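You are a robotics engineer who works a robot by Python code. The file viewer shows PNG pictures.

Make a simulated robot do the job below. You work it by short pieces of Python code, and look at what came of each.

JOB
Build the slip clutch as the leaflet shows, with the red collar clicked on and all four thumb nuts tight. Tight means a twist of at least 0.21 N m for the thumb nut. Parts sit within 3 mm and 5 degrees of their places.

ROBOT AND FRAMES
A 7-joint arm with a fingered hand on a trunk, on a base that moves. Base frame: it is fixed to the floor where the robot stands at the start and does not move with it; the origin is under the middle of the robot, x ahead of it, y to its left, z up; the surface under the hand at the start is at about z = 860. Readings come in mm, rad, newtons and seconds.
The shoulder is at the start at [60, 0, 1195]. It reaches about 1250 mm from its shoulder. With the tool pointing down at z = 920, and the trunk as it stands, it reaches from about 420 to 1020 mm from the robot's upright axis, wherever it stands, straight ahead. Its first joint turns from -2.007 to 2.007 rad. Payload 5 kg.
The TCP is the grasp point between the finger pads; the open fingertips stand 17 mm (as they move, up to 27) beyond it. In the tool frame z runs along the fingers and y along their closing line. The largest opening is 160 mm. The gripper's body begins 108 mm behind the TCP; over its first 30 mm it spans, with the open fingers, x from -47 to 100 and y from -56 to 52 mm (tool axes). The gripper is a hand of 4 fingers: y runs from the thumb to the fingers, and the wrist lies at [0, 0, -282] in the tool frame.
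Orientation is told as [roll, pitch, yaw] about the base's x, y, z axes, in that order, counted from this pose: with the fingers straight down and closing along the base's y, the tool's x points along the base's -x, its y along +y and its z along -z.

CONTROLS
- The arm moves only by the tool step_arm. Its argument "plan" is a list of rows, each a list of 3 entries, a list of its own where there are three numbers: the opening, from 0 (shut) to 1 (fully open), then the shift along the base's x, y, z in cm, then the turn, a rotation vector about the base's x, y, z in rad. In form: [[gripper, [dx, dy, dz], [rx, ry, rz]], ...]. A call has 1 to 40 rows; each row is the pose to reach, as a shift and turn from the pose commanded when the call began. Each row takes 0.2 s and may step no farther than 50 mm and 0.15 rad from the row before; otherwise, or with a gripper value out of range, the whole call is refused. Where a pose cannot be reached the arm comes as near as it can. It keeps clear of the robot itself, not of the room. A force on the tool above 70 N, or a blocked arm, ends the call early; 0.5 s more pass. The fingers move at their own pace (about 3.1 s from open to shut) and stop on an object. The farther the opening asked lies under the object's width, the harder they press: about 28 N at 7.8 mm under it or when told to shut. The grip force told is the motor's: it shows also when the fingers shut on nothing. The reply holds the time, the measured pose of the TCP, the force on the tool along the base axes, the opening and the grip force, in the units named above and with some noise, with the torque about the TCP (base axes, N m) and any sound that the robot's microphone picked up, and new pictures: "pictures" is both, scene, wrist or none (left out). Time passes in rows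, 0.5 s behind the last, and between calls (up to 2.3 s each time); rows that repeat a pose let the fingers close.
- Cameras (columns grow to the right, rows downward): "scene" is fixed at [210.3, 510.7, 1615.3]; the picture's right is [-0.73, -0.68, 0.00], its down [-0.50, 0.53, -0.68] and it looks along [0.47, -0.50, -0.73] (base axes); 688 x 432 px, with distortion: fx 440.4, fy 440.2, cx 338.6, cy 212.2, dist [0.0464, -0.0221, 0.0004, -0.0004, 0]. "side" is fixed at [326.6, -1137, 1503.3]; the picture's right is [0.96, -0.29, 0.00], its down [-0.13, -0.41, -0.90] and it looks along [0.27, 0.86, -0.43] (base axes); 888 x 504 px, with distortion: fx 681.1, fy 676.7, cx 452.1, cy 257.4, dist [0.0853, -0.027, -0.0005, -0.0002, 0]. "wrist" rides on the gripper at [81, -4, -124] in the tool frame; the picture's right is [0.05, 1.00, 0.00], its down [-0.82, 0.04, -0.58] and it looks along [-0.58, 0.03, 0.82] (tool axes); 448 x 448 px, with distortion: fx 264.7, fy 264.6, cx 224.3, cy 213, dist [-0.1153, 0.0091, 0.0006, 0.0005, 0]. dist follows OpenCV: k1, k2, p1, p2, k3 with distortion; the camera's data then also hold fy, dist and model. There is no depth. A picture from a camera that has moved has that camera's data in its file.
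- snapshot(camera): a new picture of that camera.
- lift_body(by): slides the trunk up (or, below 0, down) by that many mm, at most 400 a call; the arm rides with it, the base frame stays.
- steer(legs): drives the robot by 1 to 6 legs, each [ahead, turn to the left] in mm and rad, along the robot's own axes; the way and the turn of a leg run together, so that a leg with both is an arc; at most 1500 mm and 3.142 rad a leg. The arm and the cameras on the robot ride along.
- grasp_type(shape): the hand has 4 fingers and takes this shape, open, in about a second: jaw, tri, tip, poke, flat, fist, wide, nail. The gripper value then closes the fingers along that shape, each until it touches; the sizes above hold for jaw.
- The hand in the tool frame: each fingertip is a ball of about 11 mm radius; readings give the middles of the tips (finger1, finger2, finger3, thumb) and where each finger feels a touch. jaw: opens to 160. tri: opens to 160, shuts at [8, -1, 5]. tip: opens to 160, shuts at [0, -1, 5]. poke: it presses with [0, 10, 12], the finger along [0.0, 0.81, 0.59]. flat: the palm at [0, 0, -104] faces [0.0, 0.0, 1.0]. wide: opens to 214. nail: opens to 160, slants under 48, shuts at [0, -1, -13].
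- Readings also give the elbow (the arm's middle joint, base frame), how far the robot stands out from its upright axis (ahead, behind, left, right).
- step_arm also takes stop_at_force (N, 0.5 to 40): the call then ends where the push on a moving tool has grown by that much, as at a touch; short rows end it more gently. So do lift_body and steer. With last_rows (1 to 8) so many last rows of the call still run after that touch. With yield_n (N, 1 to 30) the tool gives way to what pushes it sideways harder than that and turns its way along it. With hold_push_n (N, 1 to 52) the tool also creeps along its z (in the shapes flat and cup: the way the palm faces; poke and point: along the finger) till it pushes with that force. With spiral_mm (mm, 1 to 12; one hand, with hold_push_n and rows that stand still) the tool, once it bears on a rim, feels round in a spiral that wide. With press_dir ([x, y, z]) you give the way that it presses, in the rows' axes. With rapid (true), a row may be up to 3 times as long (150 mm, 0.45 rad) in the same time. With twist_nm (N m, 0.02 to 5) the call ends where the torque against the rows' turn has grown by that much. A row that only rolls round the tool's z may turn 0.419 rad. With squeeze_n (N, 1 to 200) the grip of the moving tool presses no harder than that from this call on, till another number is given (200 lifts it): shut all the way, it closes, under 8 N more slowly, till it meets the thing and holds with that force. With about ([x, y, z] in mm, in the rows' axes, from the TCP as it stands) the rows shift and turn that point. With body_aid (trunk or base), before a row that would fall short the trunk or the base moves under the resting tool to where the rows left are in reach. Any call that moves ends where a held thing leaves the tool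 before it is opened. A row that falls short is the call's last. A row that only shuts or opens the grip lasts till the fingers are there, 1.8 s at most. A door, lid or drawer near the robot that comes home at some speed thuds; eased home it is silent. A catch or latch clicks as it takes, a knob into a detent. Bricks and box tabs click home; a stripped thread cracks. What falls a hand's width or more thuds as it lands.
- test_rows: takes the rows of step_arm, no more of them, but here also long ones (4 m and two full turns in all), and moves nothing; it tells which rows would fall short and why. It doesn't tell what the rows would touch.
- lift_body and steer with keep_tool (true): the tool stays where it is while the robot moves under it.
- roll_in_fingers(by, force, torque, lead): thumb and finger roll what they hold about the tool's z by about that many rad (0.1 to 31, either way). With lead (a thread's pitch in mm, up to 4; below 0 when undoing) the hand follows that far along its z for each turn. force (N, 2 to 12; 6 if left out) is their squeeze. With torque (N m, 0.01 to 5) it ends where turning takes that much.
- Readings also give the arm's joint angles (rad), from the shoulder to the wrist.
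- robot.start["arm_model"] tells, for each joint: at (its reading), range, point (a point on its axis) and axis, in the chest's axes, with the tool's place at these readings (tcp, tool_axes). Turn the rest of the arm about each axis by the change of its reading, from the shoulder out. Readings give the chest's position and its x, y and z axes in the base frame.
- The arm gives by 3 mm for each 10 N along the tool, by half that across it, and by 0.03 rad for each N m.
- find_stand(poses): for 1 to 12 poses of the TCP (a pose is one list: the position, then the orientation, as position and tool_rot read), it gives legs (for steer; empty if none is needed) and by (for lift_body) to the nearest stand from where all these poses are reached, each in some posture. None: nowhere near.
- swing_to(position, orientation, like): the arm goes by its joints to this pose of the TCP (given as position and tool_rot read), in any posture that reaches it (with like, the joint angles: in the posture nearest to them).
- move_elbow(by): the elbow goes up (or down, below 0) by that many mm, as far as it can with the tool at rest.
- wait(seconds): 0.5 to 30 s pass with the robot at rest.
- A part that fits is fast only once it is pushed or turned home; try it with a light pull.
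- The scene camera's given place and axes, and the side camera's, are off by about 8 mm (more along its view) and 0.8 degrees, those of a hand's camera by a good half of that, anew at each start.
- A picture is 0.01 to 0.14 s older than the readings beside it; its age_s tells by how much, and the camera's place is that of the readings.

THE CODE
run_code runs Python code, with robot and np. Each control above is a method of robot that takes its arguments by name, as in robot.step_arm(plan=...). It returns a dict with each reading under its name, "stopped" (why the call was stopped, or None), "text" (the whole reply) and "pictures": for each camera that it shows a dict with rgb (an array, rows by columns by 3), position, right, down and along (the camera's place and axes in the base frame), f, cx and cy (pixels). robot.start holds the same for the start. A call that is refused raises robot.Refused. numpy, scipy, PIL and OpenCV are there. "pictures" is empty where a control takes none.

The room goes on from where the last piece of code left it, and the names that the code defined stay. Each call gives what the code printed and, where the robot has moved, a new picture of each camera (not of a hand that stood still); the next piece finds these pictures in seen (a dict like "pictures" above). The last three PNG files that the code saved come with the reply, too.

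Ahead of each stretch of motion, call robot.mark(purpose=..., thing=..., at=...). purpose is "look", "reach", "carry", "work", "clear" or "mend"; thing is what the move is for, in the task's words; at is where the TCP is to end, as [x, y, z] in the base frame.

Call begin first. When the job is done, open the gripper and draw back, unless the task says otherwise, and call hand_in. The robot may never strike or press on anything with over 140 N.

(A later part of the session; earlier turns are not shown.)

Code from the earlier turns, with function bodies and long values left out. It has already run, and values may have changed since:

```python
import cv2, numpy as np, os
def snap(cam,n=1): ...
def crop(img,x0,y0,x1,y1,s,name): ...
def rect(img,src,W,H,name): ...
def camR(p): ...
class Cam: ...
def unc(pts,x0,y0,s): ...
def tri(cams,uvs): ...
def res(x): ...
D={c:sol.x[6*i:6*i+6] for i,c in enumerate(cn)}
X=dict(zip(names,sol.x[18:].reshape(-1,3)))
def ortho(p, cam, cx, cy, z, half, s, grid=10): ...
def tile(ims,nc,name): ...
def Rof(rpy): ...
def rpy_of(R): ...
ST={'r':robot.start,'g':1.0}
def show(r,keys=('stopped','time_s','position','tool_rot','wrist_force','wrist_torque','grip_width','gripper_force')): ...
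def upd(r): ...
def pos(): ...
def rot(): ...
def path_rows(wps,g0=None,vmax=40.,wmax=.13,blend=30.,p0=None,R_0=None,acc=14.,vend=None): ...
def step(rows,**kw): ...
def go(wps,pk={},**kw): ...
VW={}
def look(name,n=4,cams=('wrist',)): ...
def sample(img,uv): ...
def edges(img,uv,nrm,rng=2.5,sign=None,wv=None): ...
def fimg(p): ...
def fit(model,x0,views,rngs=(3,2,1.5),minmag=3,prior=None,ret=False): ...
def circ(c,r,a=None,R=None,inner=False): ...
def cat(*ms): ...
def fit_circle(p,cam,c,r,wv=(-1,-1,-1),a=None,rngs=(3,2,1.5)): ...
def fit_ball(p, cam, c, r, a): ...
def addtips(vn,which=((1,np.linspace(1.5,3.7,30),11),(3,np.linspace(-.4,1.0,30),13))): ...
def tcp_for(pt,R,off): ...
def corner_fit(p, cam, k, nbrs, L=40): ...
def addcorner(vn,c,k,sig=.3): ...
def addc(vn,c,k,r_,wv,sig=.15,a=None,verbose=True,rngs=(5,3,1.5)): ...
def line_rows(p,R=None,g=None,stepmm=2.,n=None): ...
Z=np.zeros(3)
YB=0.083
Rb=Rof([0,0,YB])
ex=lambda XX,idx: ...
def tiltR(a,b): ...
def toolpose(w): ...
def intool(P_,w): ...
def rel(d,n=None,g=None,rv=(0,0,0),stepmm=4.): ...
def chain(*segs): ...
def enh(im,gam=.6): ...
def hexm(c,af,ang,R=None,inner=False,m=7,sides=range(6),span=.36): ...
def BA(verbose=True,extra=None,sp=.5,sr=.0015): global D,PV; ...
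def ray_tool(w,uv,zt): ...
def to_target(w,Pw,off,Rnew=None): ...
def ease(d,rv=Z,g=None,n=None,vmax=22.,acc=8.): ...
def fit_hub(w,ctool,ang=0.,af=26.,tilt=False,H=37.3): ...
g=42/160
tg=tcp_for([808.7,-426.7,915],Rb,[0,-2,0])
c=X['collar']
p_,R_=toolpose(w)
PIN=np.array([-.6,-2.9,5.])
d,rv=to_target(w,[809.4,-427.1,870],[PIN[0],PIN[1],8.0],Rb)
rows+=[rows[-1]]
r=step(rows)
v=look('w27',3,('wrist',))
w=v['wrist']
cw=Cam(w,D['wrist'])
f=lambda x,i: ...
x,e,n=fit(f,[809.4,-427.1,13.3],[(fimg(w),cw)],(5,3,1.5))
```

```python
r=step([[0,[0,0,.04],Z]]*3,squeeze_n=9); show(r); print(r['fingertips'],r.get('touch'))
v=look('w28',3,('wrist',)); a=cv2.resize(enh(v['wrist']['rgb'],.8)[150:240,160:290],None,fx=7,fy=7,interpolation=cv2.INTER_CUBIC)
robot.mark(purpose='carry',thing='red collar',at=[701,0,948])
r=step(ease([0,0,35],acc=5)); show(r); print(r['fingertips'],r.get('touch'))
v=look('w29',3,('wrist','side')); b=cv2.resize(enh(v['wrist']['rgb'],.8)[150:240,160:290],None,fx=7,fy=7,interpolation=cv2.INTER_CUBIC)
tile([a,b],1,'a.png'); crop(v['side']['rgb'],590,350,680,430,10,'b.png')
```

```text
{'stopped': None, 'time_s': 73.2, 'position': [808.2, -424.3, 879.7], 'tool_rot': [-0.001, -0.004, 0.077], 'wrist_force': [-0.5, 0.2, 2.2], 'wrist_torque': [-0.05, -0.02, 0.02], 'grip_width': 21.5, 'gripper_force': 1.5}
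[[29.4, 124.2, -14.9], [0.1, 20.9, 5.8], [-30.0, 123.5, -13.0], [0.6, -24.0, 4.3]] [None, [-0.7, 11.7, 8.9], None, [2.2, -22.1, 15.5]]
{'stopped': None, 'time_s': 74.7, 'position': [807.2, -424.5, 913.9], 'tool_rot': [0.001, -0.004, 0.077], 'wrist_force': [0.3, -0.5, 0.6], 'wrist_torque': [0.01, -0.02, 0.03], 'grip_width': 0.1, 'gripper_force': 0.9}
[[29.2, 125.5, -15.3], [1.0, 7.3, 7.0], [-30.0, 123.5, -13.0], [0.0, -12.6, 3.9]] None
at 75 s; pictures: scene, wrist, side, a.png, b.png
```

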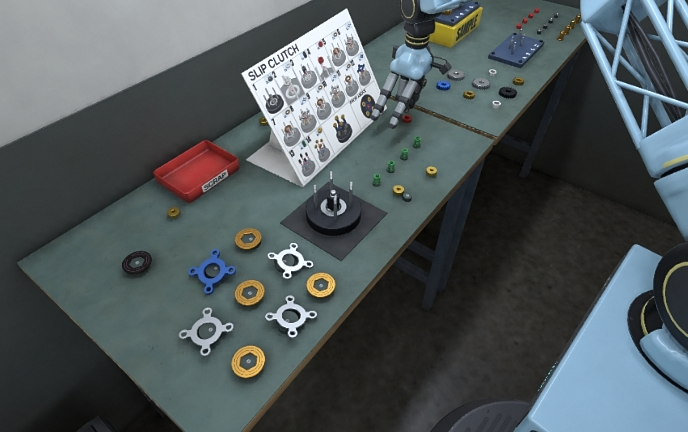

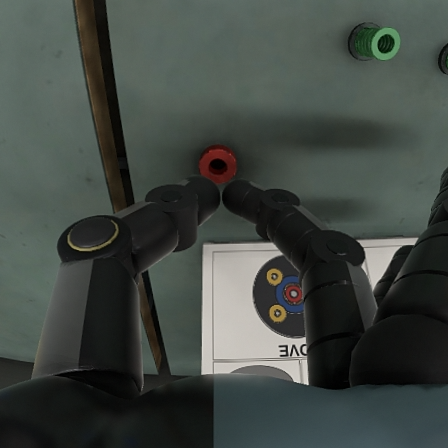

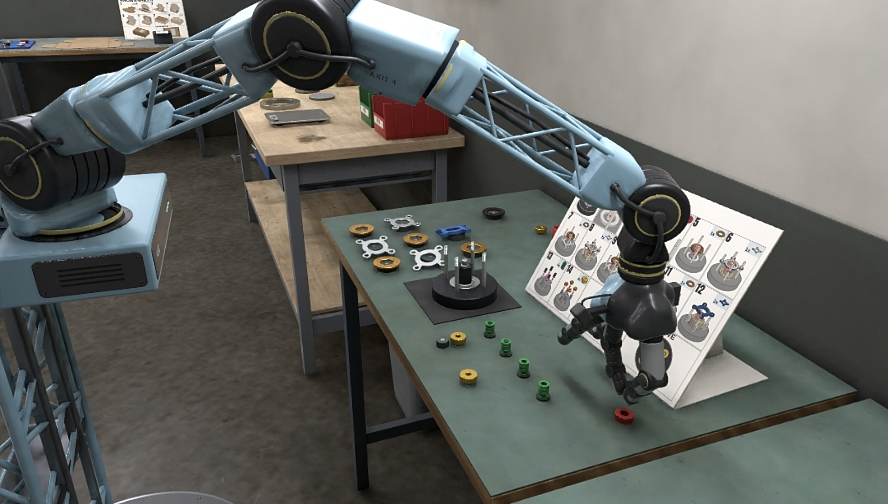

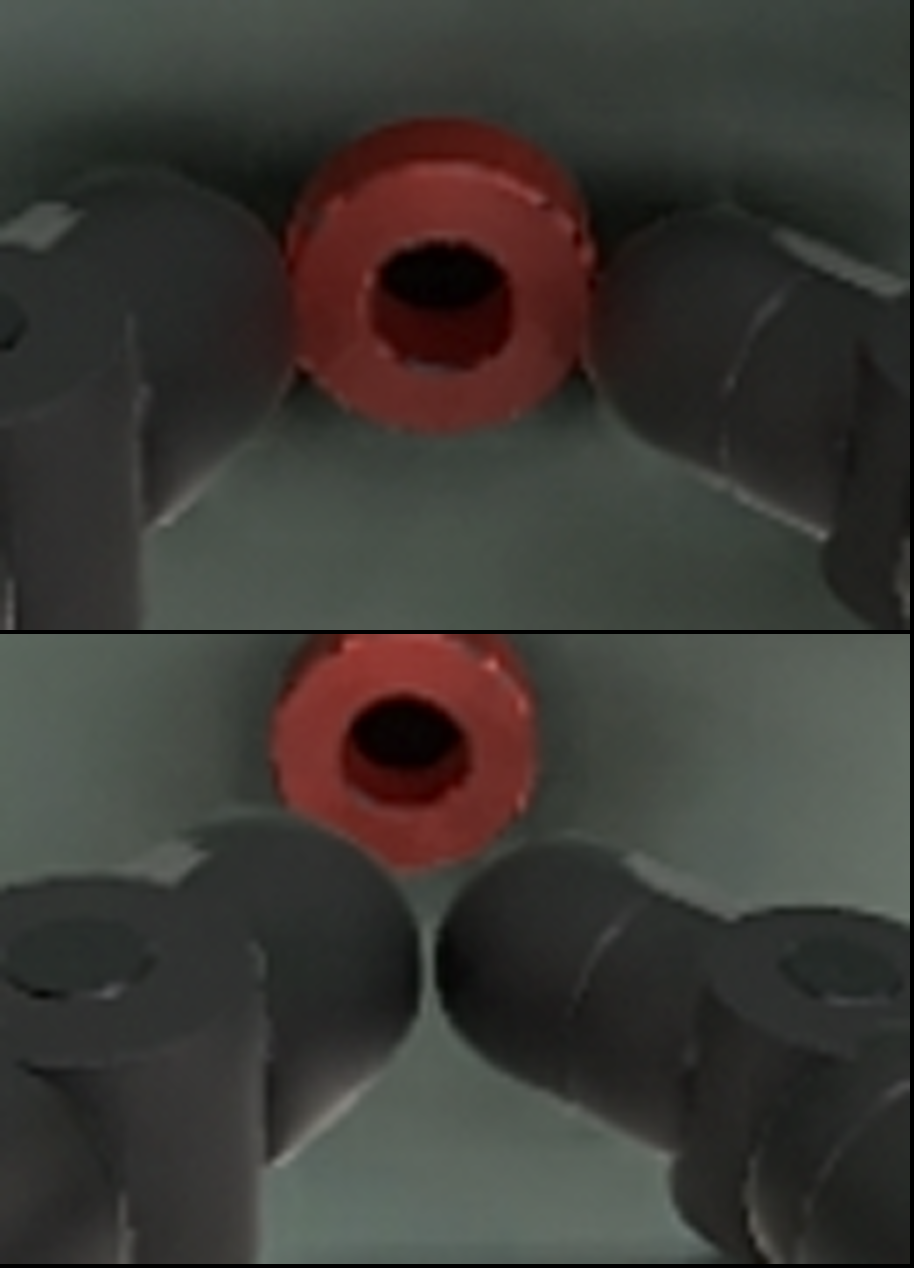

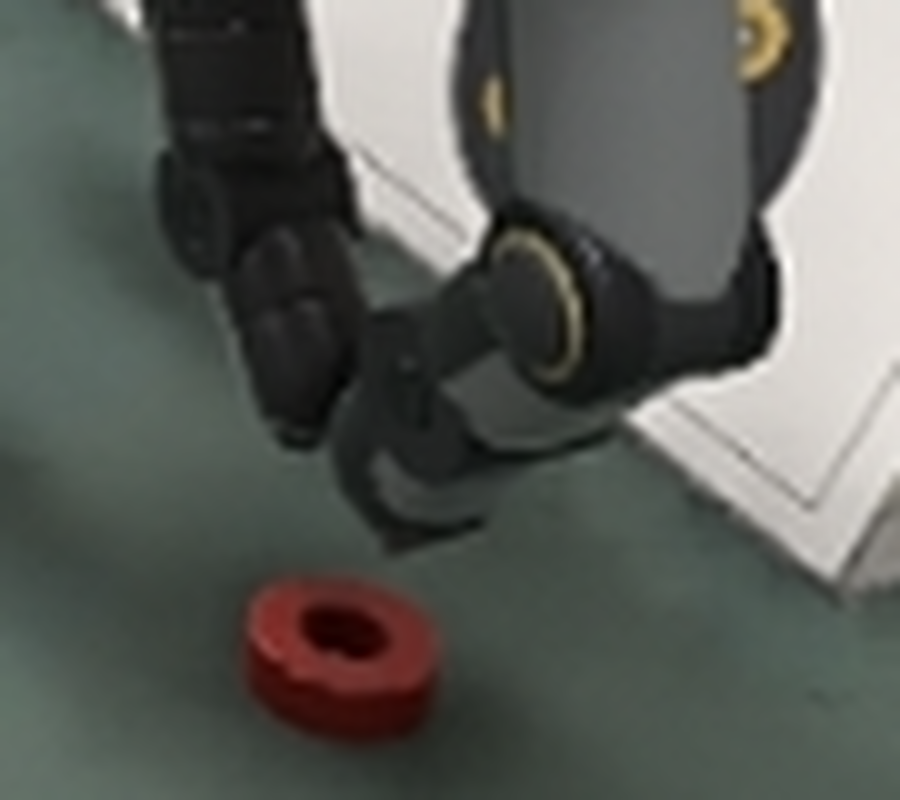

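```python
robot.mark(purpose='mend',thing='red collar',at=[808,-428,859])
r=upd(robot.grasp_type(shape='nail')); ST['g']=1.0; show(r)
v=look('w30',4,('wrist','side','scene')); w=v['wrist']; cw=Cam(w,D['wrist'])
crop(enh(w['rgb'],.8),160,120,290,210,8,'a.png'); crop(v['side']['rgb'],600,390,650,440,14,'b.png')
c0=cw.onz(np.array([218,166.]),870)
f=lambda x,i:(*cat(circ([x[0],x[1],870],x[2],np.linspace(-1.9,2.0,36))),(-2,1,1))
x,e,n=fit(f,[c0[0],c0[1],13.3],[(fimg(w),cw)],(5,3,1.5)); print(x,e,n,intool([x[0],x[1],870],w))
```

```text
{'stopped': None, 'time_s': 75.6, 'position': [807.4, -424.4, 913.5], 'tool_rot': [0.001, -0.004, 0.077], 'wrist_force': [0.3, -0.1, -0.4], 'wrist_torque': [0.01, -0.04, 0.0], 'grip_width': 160.1, 'gripper_force': 0.0}
[ 809.27 -429.54   13.23] 0.06561846865973242 36 [ 0.43 -6.77 41.33]
at 76 s; pictures: scene, wrist, side, a.png, b.png
```

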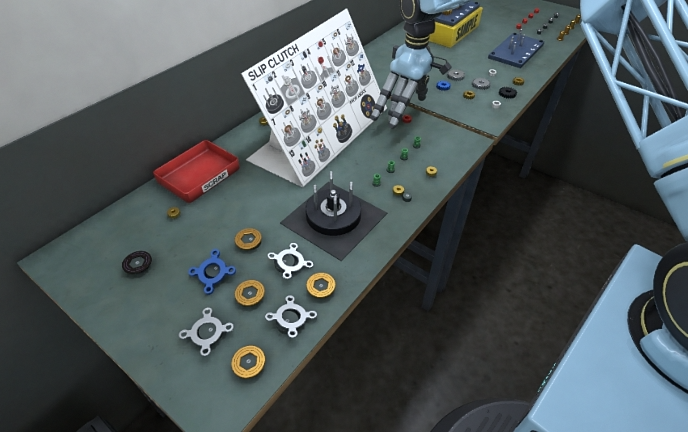

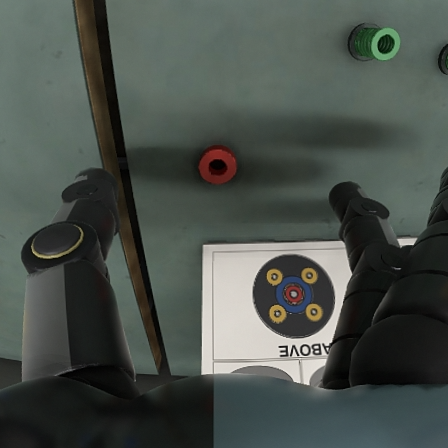

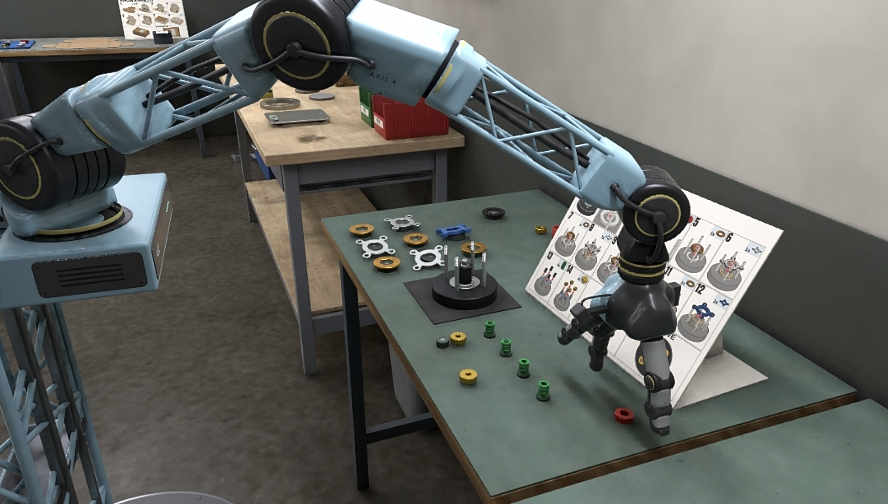

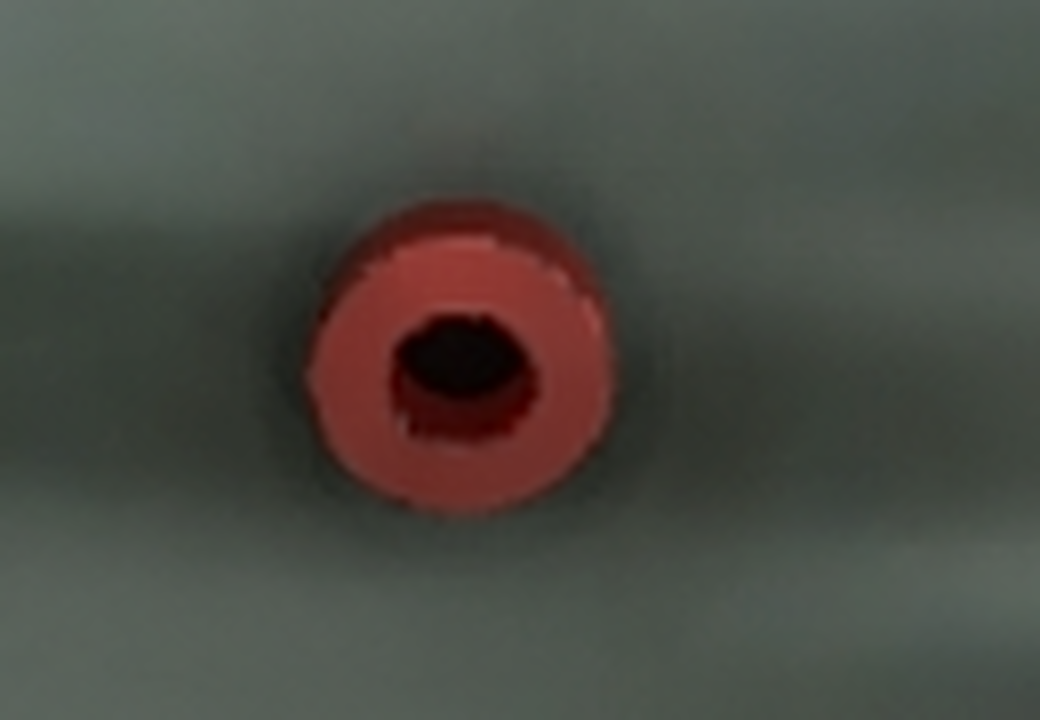

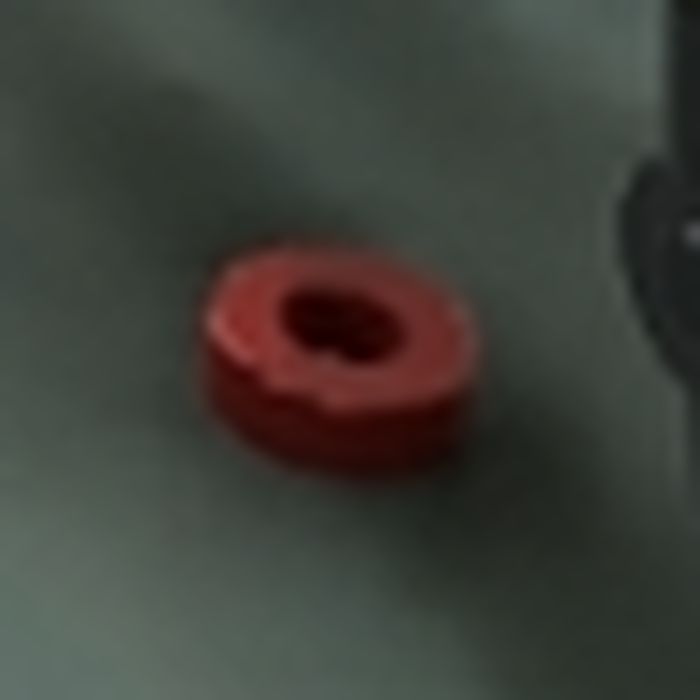

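```python
PINN=np.array([-.6,-2.6,-13.])
g=38/160
d,rv=to_target(w,[809.3,-429.5,870],[PINN[0],PINN[1],-10.0],Rof([.006,0,YB])); print(d,rv)
d1=np.array([d[0],d[1],-20.])
rows=chain(rel(d1,12,g=g,rv=rv),ease([0,0,d[2]+20+3],g=g,acc=5),rel([0,0,-5],4,g=g))
r=step(rows,stop_at_force=3.5); show(r); print(r['fingertips'],r.get('touch'))
v=look('w31',3,('wrist',)); w=v['wrist']; cw=Cam(w,D['wrist'])
x,e,n=fit(f,[809.3,-429.5,13.3],[(fimg(w),cw)],(5,3,1.5)); print(x,e,n,intool([x[0],x[1],870],w))
crop(enh(w['rgb'],.8),150,150,300,260,7,'a.png')
```

```text
[ -0.52  -4.02 -51.33] [0. 0. 0.]
{'stopped': None, 'time_s': 80.3, 'position': [807.2, -428.5, 861.2], 'tool_rot': [0.009, 0.002, 0.088], 'wrist_force': [0.1, 1.0, -0.8], 'wrist_torque': [-0.02, 0.0, 0.0], 'grip_width': 38.6, 'gripper_force': 0.0}
[[30.2, 122.3, -12.4], [-0.5, 30.0, -12.0], [-30.2, 125.0, -14.8], [0.1, -31.9, -14.3]] None
[ 809.31 -431.03   13.19] 0.09647658588348748 36 [ -1.53  -2.38 -10.54]
at 80 s; pictures: scene, wrist, side, a.png
```

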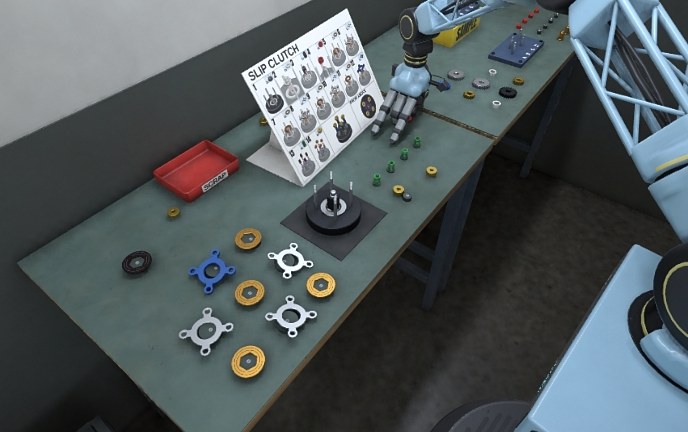

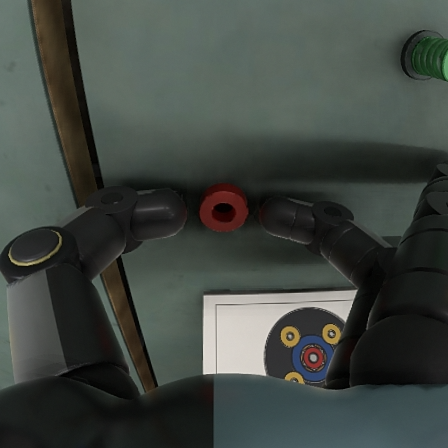

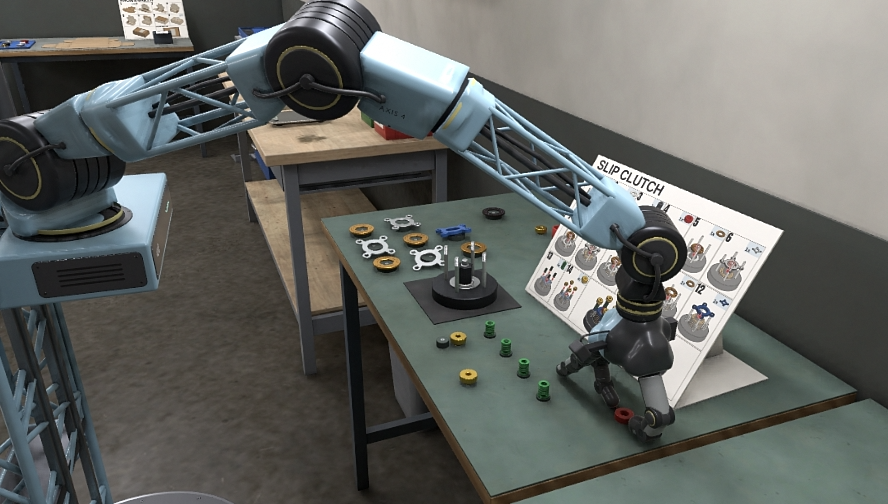

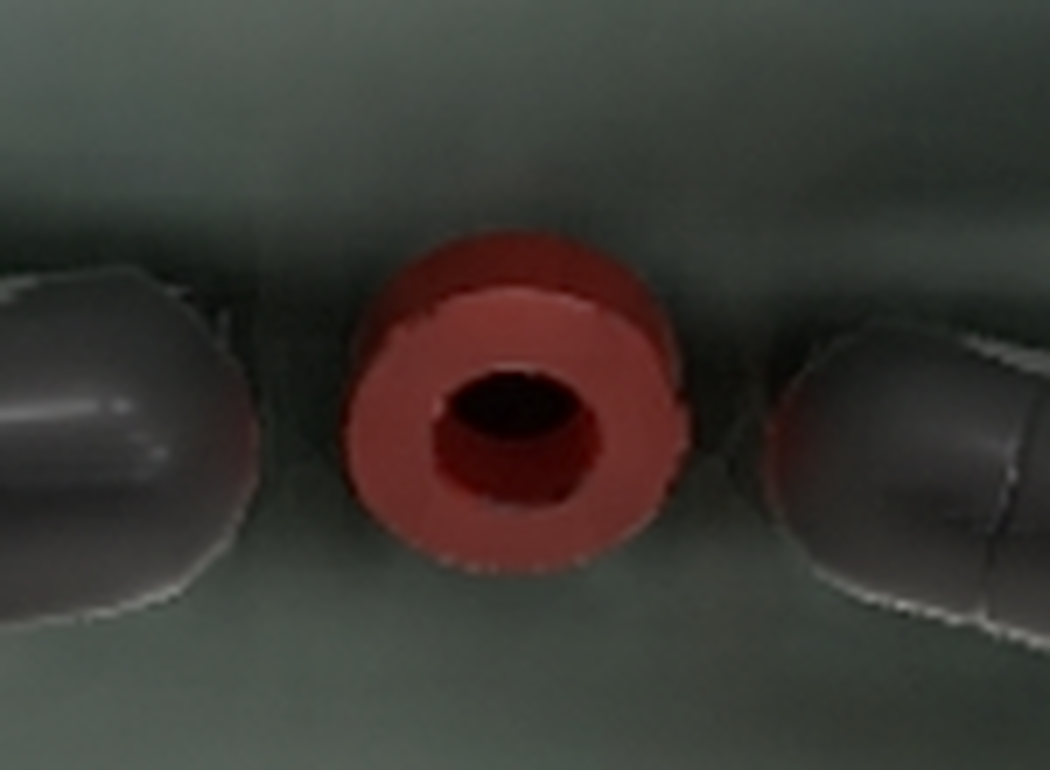

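```python
e_=np.array([.05,0,-.33])
rows=[[g,e_*.5,Z],[34/160,e_,Z],[30/160,e_,Z]]+[[0,e_,Z]]*6
r=step(rows,squeeze_n=8); show(r); print(r['fingertips'],r.get('touch'))
v=look('w32',3,('wrist',)); w=v['wrist']; cw=Cam(w,D['wrist'])
crop(enh(w['rgb'],.8),150,150,300,260,7,'a.png')
```

```text
{'stopped': None, 'time_s': 82.8, 'position': [807.6, -427.0, 859.0], 'tool_rot': [0.021, 0.002, 0.09], 'wrist_force': [-1.4, 3.0, 5.4], 'wrist_torque': [0.64, 0.08, -0.02], 'grip_width': 19.7, 'gripper_force': 7.7}
[[29.8, 116.4, -7.0], [-0.1, 18.9, -12.4], [-29.0, 116.0, -7.5], [1.0, -22.3, -13.8]] [[30.5, 114.9, 1.4], [-0.2, 11.1, -10.3], [-30.4, 114.6, 2.2], [0.4, -12.9, -10.3]]
at 83 s; pictures: scene, wrist, side, a.png
```

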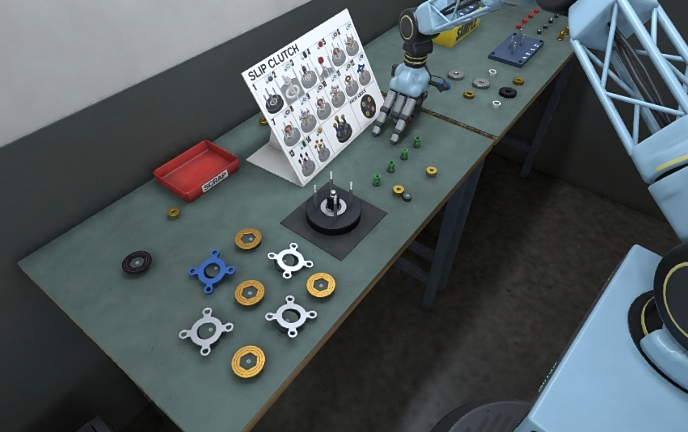

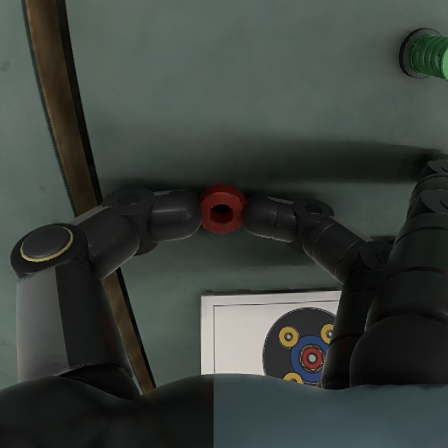

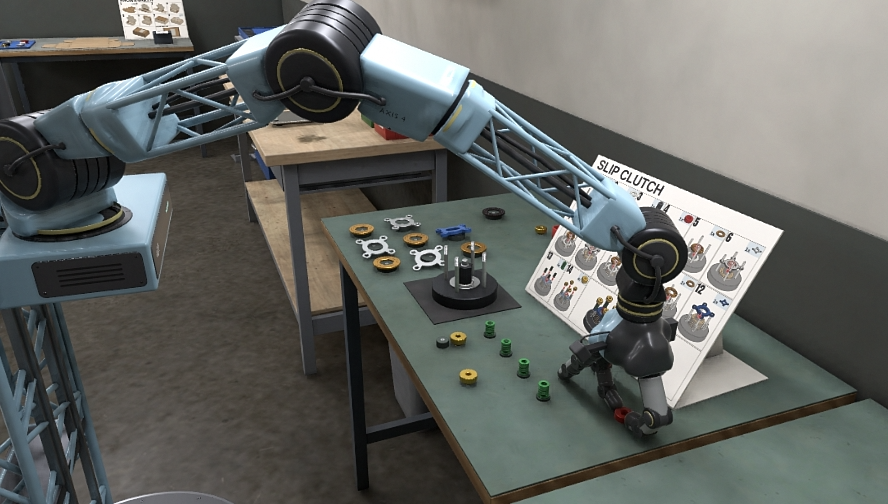

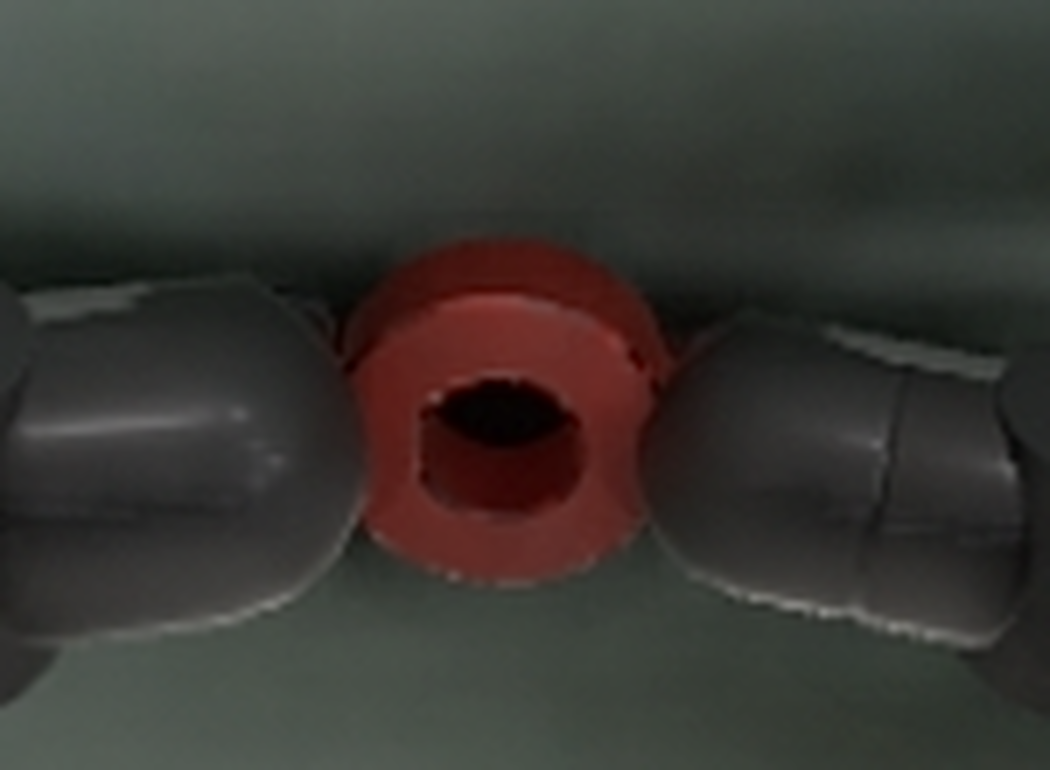

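```python
robot.mark(purpose='carry',thing='red collar',at=[701,0,928])
r=step([[0,[0,0,z],Z] for z in (.3,.8,1.6,2.4,3.2,4.0)]); show(r); print(r['fingertips'],r.get('touch'))
v=look('w33',3,('wrist','side')); w=v['wrist']; cw=Cam(w,D['wrist'])
crop(enh(w['rgb'],.8),150,150,300,260,7,'a.png'); crop(v['side']['rgb'],590,350,680,430,10,'b.png')
```

```text
{'stopped': None, 'time_s': 84.5, 'position': [808.7, -428.6, 899.0], 'tool_rot': [0.007, 0.001, 0.089], 'wrist_force': [-0.4, -0.8, -0.4], 'wrist_torque': [-0.02, 0.01, 0.01], 'grip_width': 19.6, 'gripper_force': 7.9}
[[29.5, 96.8, 4.2], [-0.1, 18.9, -12.4], [-30.8, 99.1, 3.0], [1.0, -22.3, -13.8]] [None, [0.2, 10.9, -11.4], None, [0.6, -13.6, -9.2]]
at 84 s; pictures: scene, wrist, side, a.png, b.png
```

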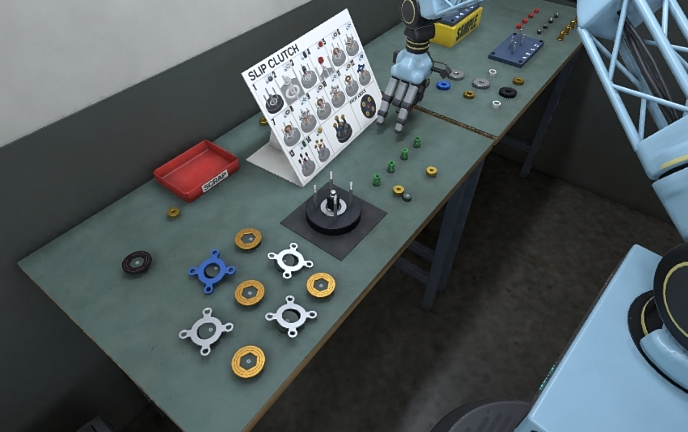

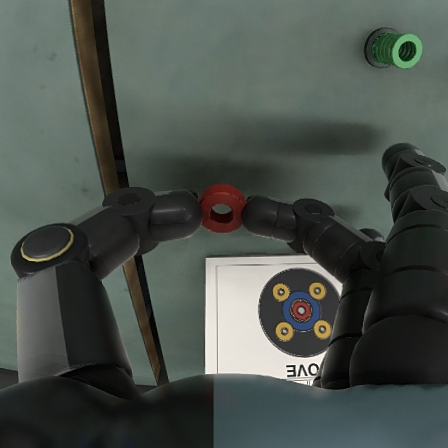

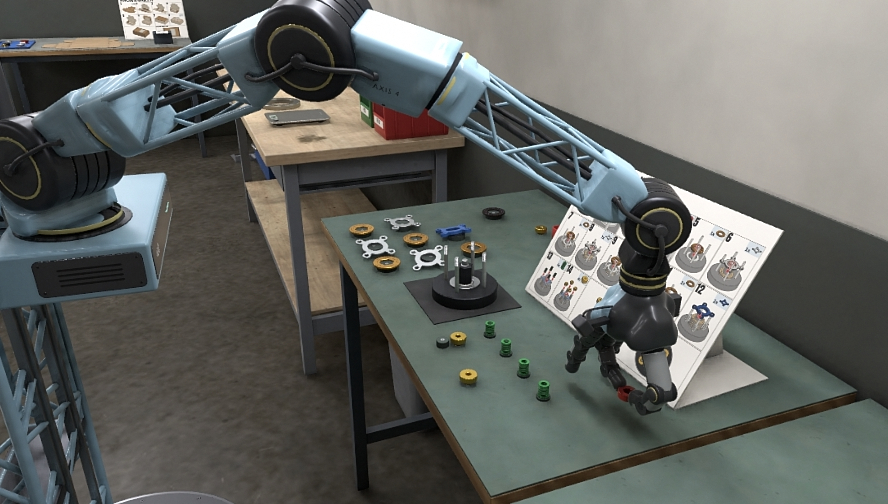

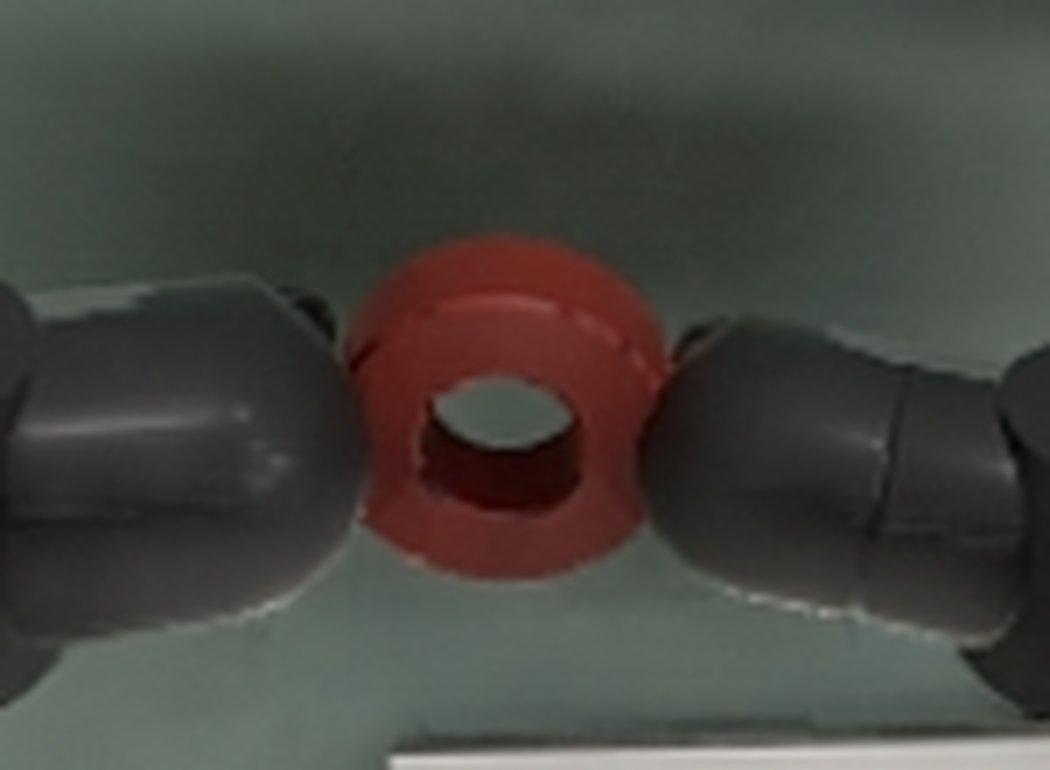

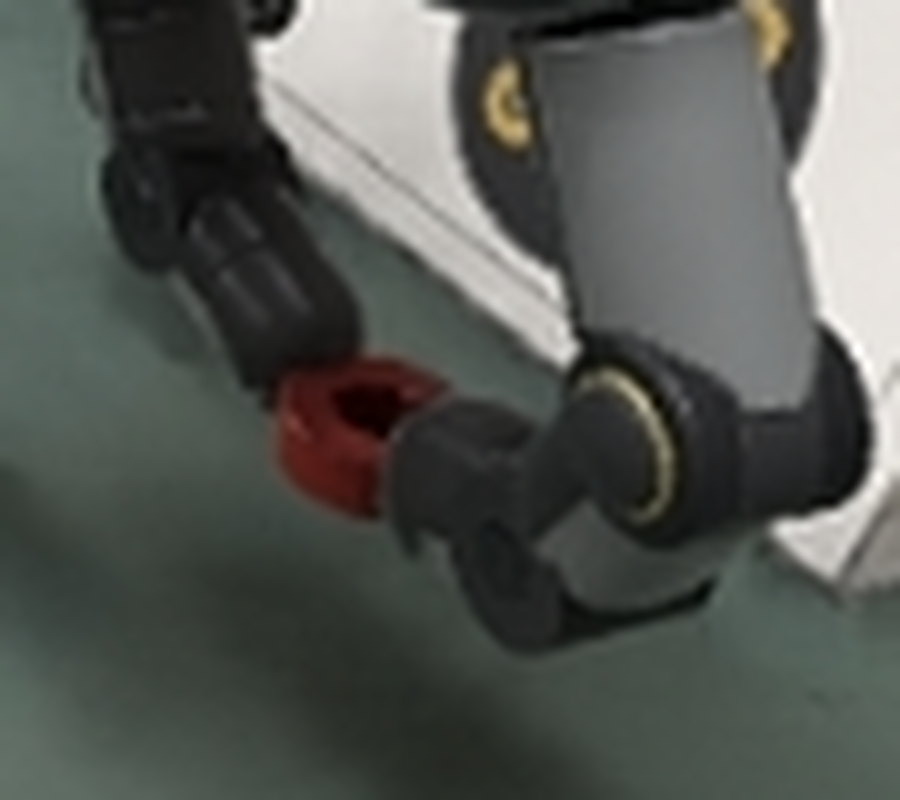

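```python
w=VW['w32']['wrist']; print(intool([809,-430,870],w))
zc=intool([809,-430,870],w)[2]
w=VW['w33']['wrist']; COLT=ray_tool(w,unc(dict(a=(501,441)),150,150,7)['a'],zc+.3); print(COLT)
Rc=Rof([0.008,0,YB])
tg=np.array([702.2,-2.5,0])-Rb@np.array([COLT[0],COLT[1],0]); tg[2]=950
p=pos()
r=go([([775,-300,988],Rc,0),([tg[0],tg[1],988],Rc,0),(tg,Rc,0)],pk=dict(vmax=34,acc=10,blend=28))
r=upd(robot.wait(seconds=0.5)); show(r); print(tg,r['fingertips'],r.get('touch'))
v=look('w34',5,('wrist','side','scene'))
crop(enh(v['wrist']['rgb']),150,110,300,260,7,'a.png')
crop(v['side']['rgb'],430,210,510,300,11,'b.png')
w=v['wrist'];cw=Cam(w,D['wrist']); p_,R_=toolpose(w)
xr,e,n=fit_circle(w,cw,X['ring'],29.8,a=np.linspace(np.pi/2-.4,3*np.pi/2+.5,50)); print(xr,e,p_,rpy_of(R_)*1000, p_+R_@COLT)
```

```text
[ -0.76  -3.93 -11.1 ]
[ -1.49  -3.38 -10.8 ]
{'stopped': None, 'time_s': 89.1, 'position': [699.2, 0.7, 948.1], 'tool_rot': [0.006, 0.001, 0.079], 'wrist_force': [-0.1, -0.5, -0.3], 'wrist_torque': [0.0, 0.02, 0.0], 'grip_width': 19.6, 'gripper_force': 7.8}
[700.43   0.75 950.  ] [[30.1, 94.4, 3.6], [-0.1, 18.9, -12.4], [-30.3, 94.9, 3.6], [1.0, -22.3, -13.8]] [None, [-0.4, 11.4, -11.3], None, [0.9, -13.3, -9.7]]
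[702.29  -2.25  29.75] 0.2108749354240534 [700.11   1.3  947.38] [ 3.98  0.43 78.91] [701.87  -1.99 958.16]
at 89 s; pictures: scene, wrist, side, a.png, b.png
```

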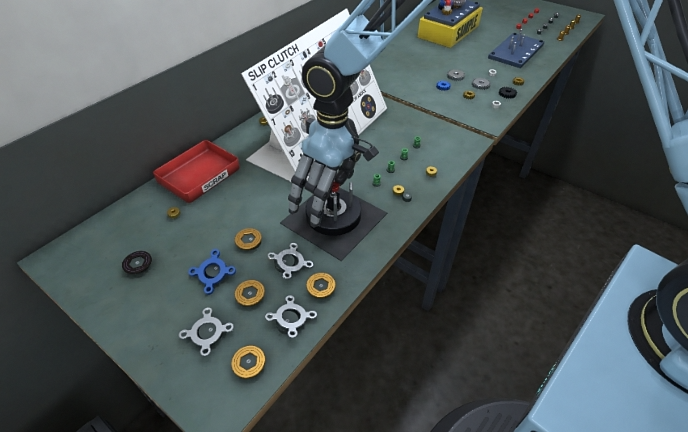

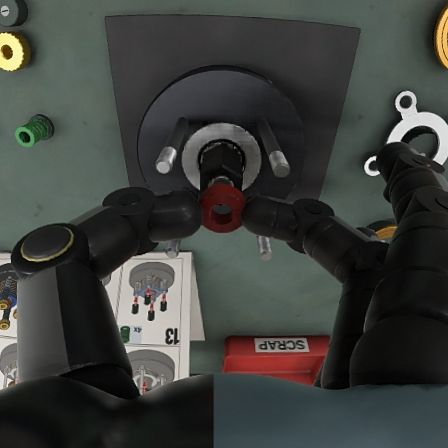

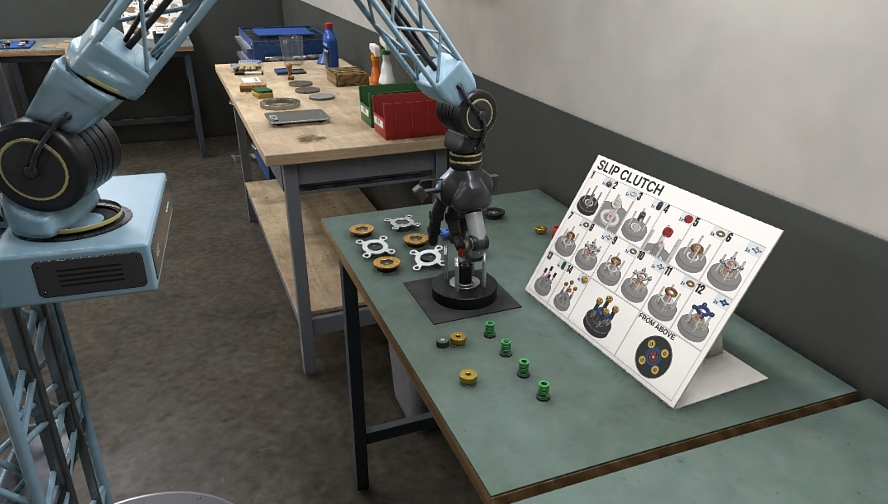

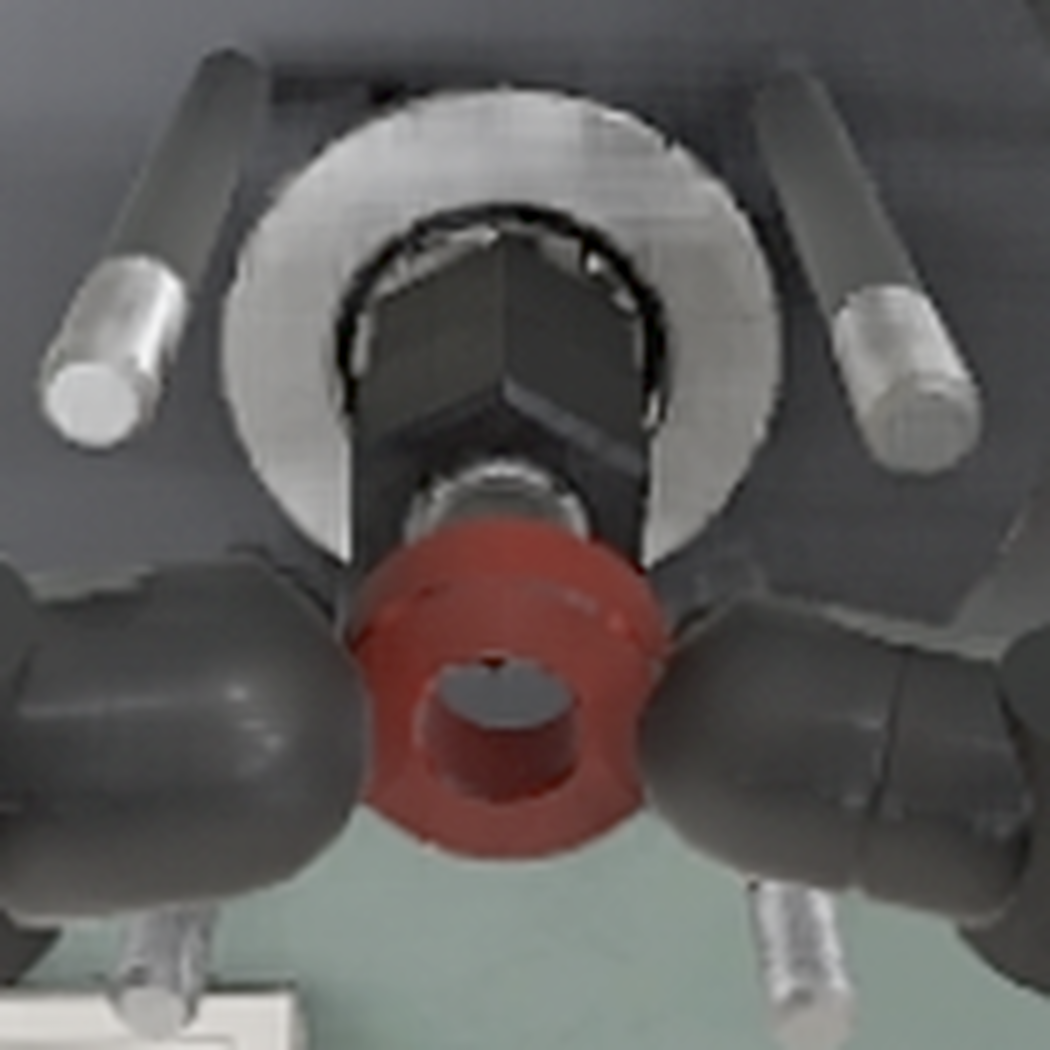

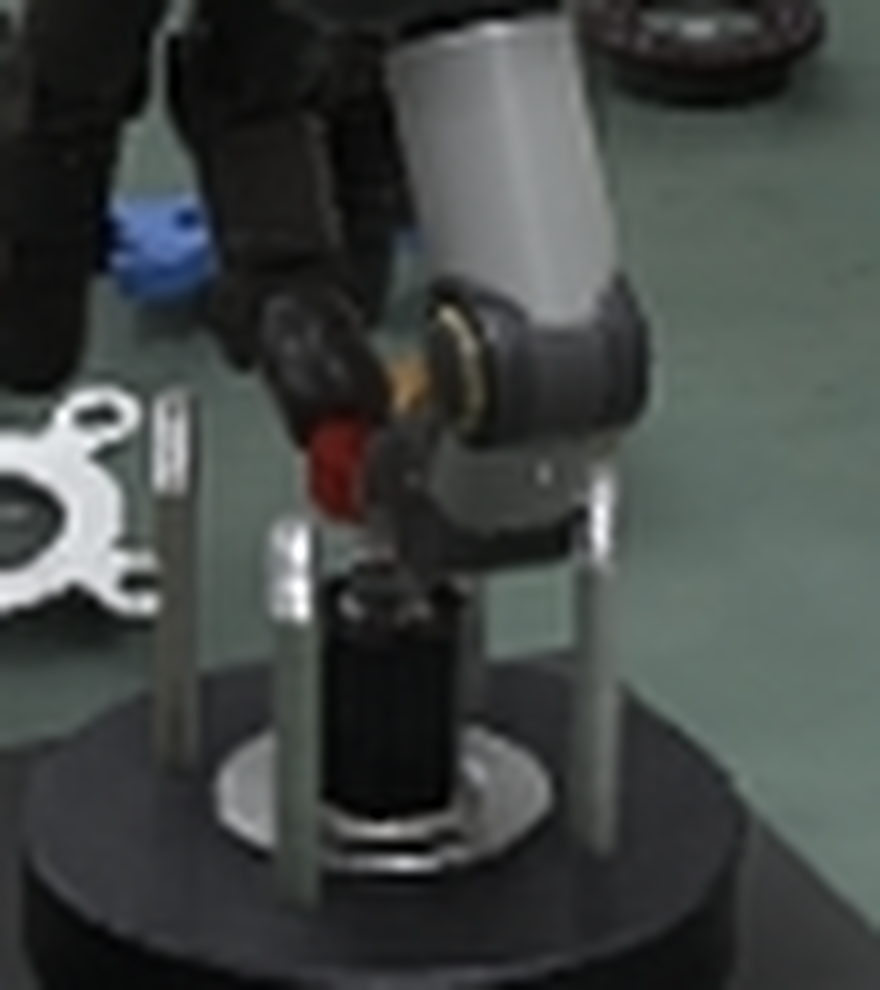

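```python
rows=chain(rel([.35,-.3,-7],2),rel([0,0,-15],10))
r=step(rows,stop_at_force=4); show(r,None)
v=look('w35',4,('wrist','side'))
crop(enh(v['wrist']['rgb']),170,150,280,260,9,'a.png')
crop(v['side']['rgb'],430,220,510,310,11,'b.png')
```

```text
time_s: 92.3
position: [700.7, 1.7, 927.9]
tool_rot: [0.006, 0.001, 0.079]
wrist_force: [-0.3, -0.4, 1.4]
wrist_torque: [-0.03, -0.01, -0.01]
grip_width: 20.3
gripper_force: 7.8
shape: nail
fingertips: [[30.1, 95.6, 5.0], [-0.1, 18.9, -12.4], [-30.3, 93.6, 3.8], [-0.4, -23.2, -15.3]]
touch: [-, [-0.2, 11.6, -11.5], -, [-0.6, -13.0, -11.2]]
joint angles: [0.258, 0.688, 0.335, 1.873, -0.351, 0.639, -1.36]
elbow: [400.8, -76.5, 1556.7]
joints allow a turn about the tool's z of: [5.585, -2.269]
trunk travel left (down, up): [-550.0, 440.0]
robot x, y, heading: [-0.3, -1.0, 0.004]
stands out: [764.0, 310.0, 350.0, 350.0]
chest position: [0.9, -1.2, 1194.6]
chest axes: [[1.0, 0.0001, -0.0001], [-0.0001, 1.0, 0.0], [0.0001, 0.0, 1.0]]
heard: snap
stopped in row 12: the force on the tool changed by as much as was asked; the commanded pose now lies on the row's line, as far along as the tool got
at 92 s; pictures: scene, wrist, side, a.png, b.png
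```

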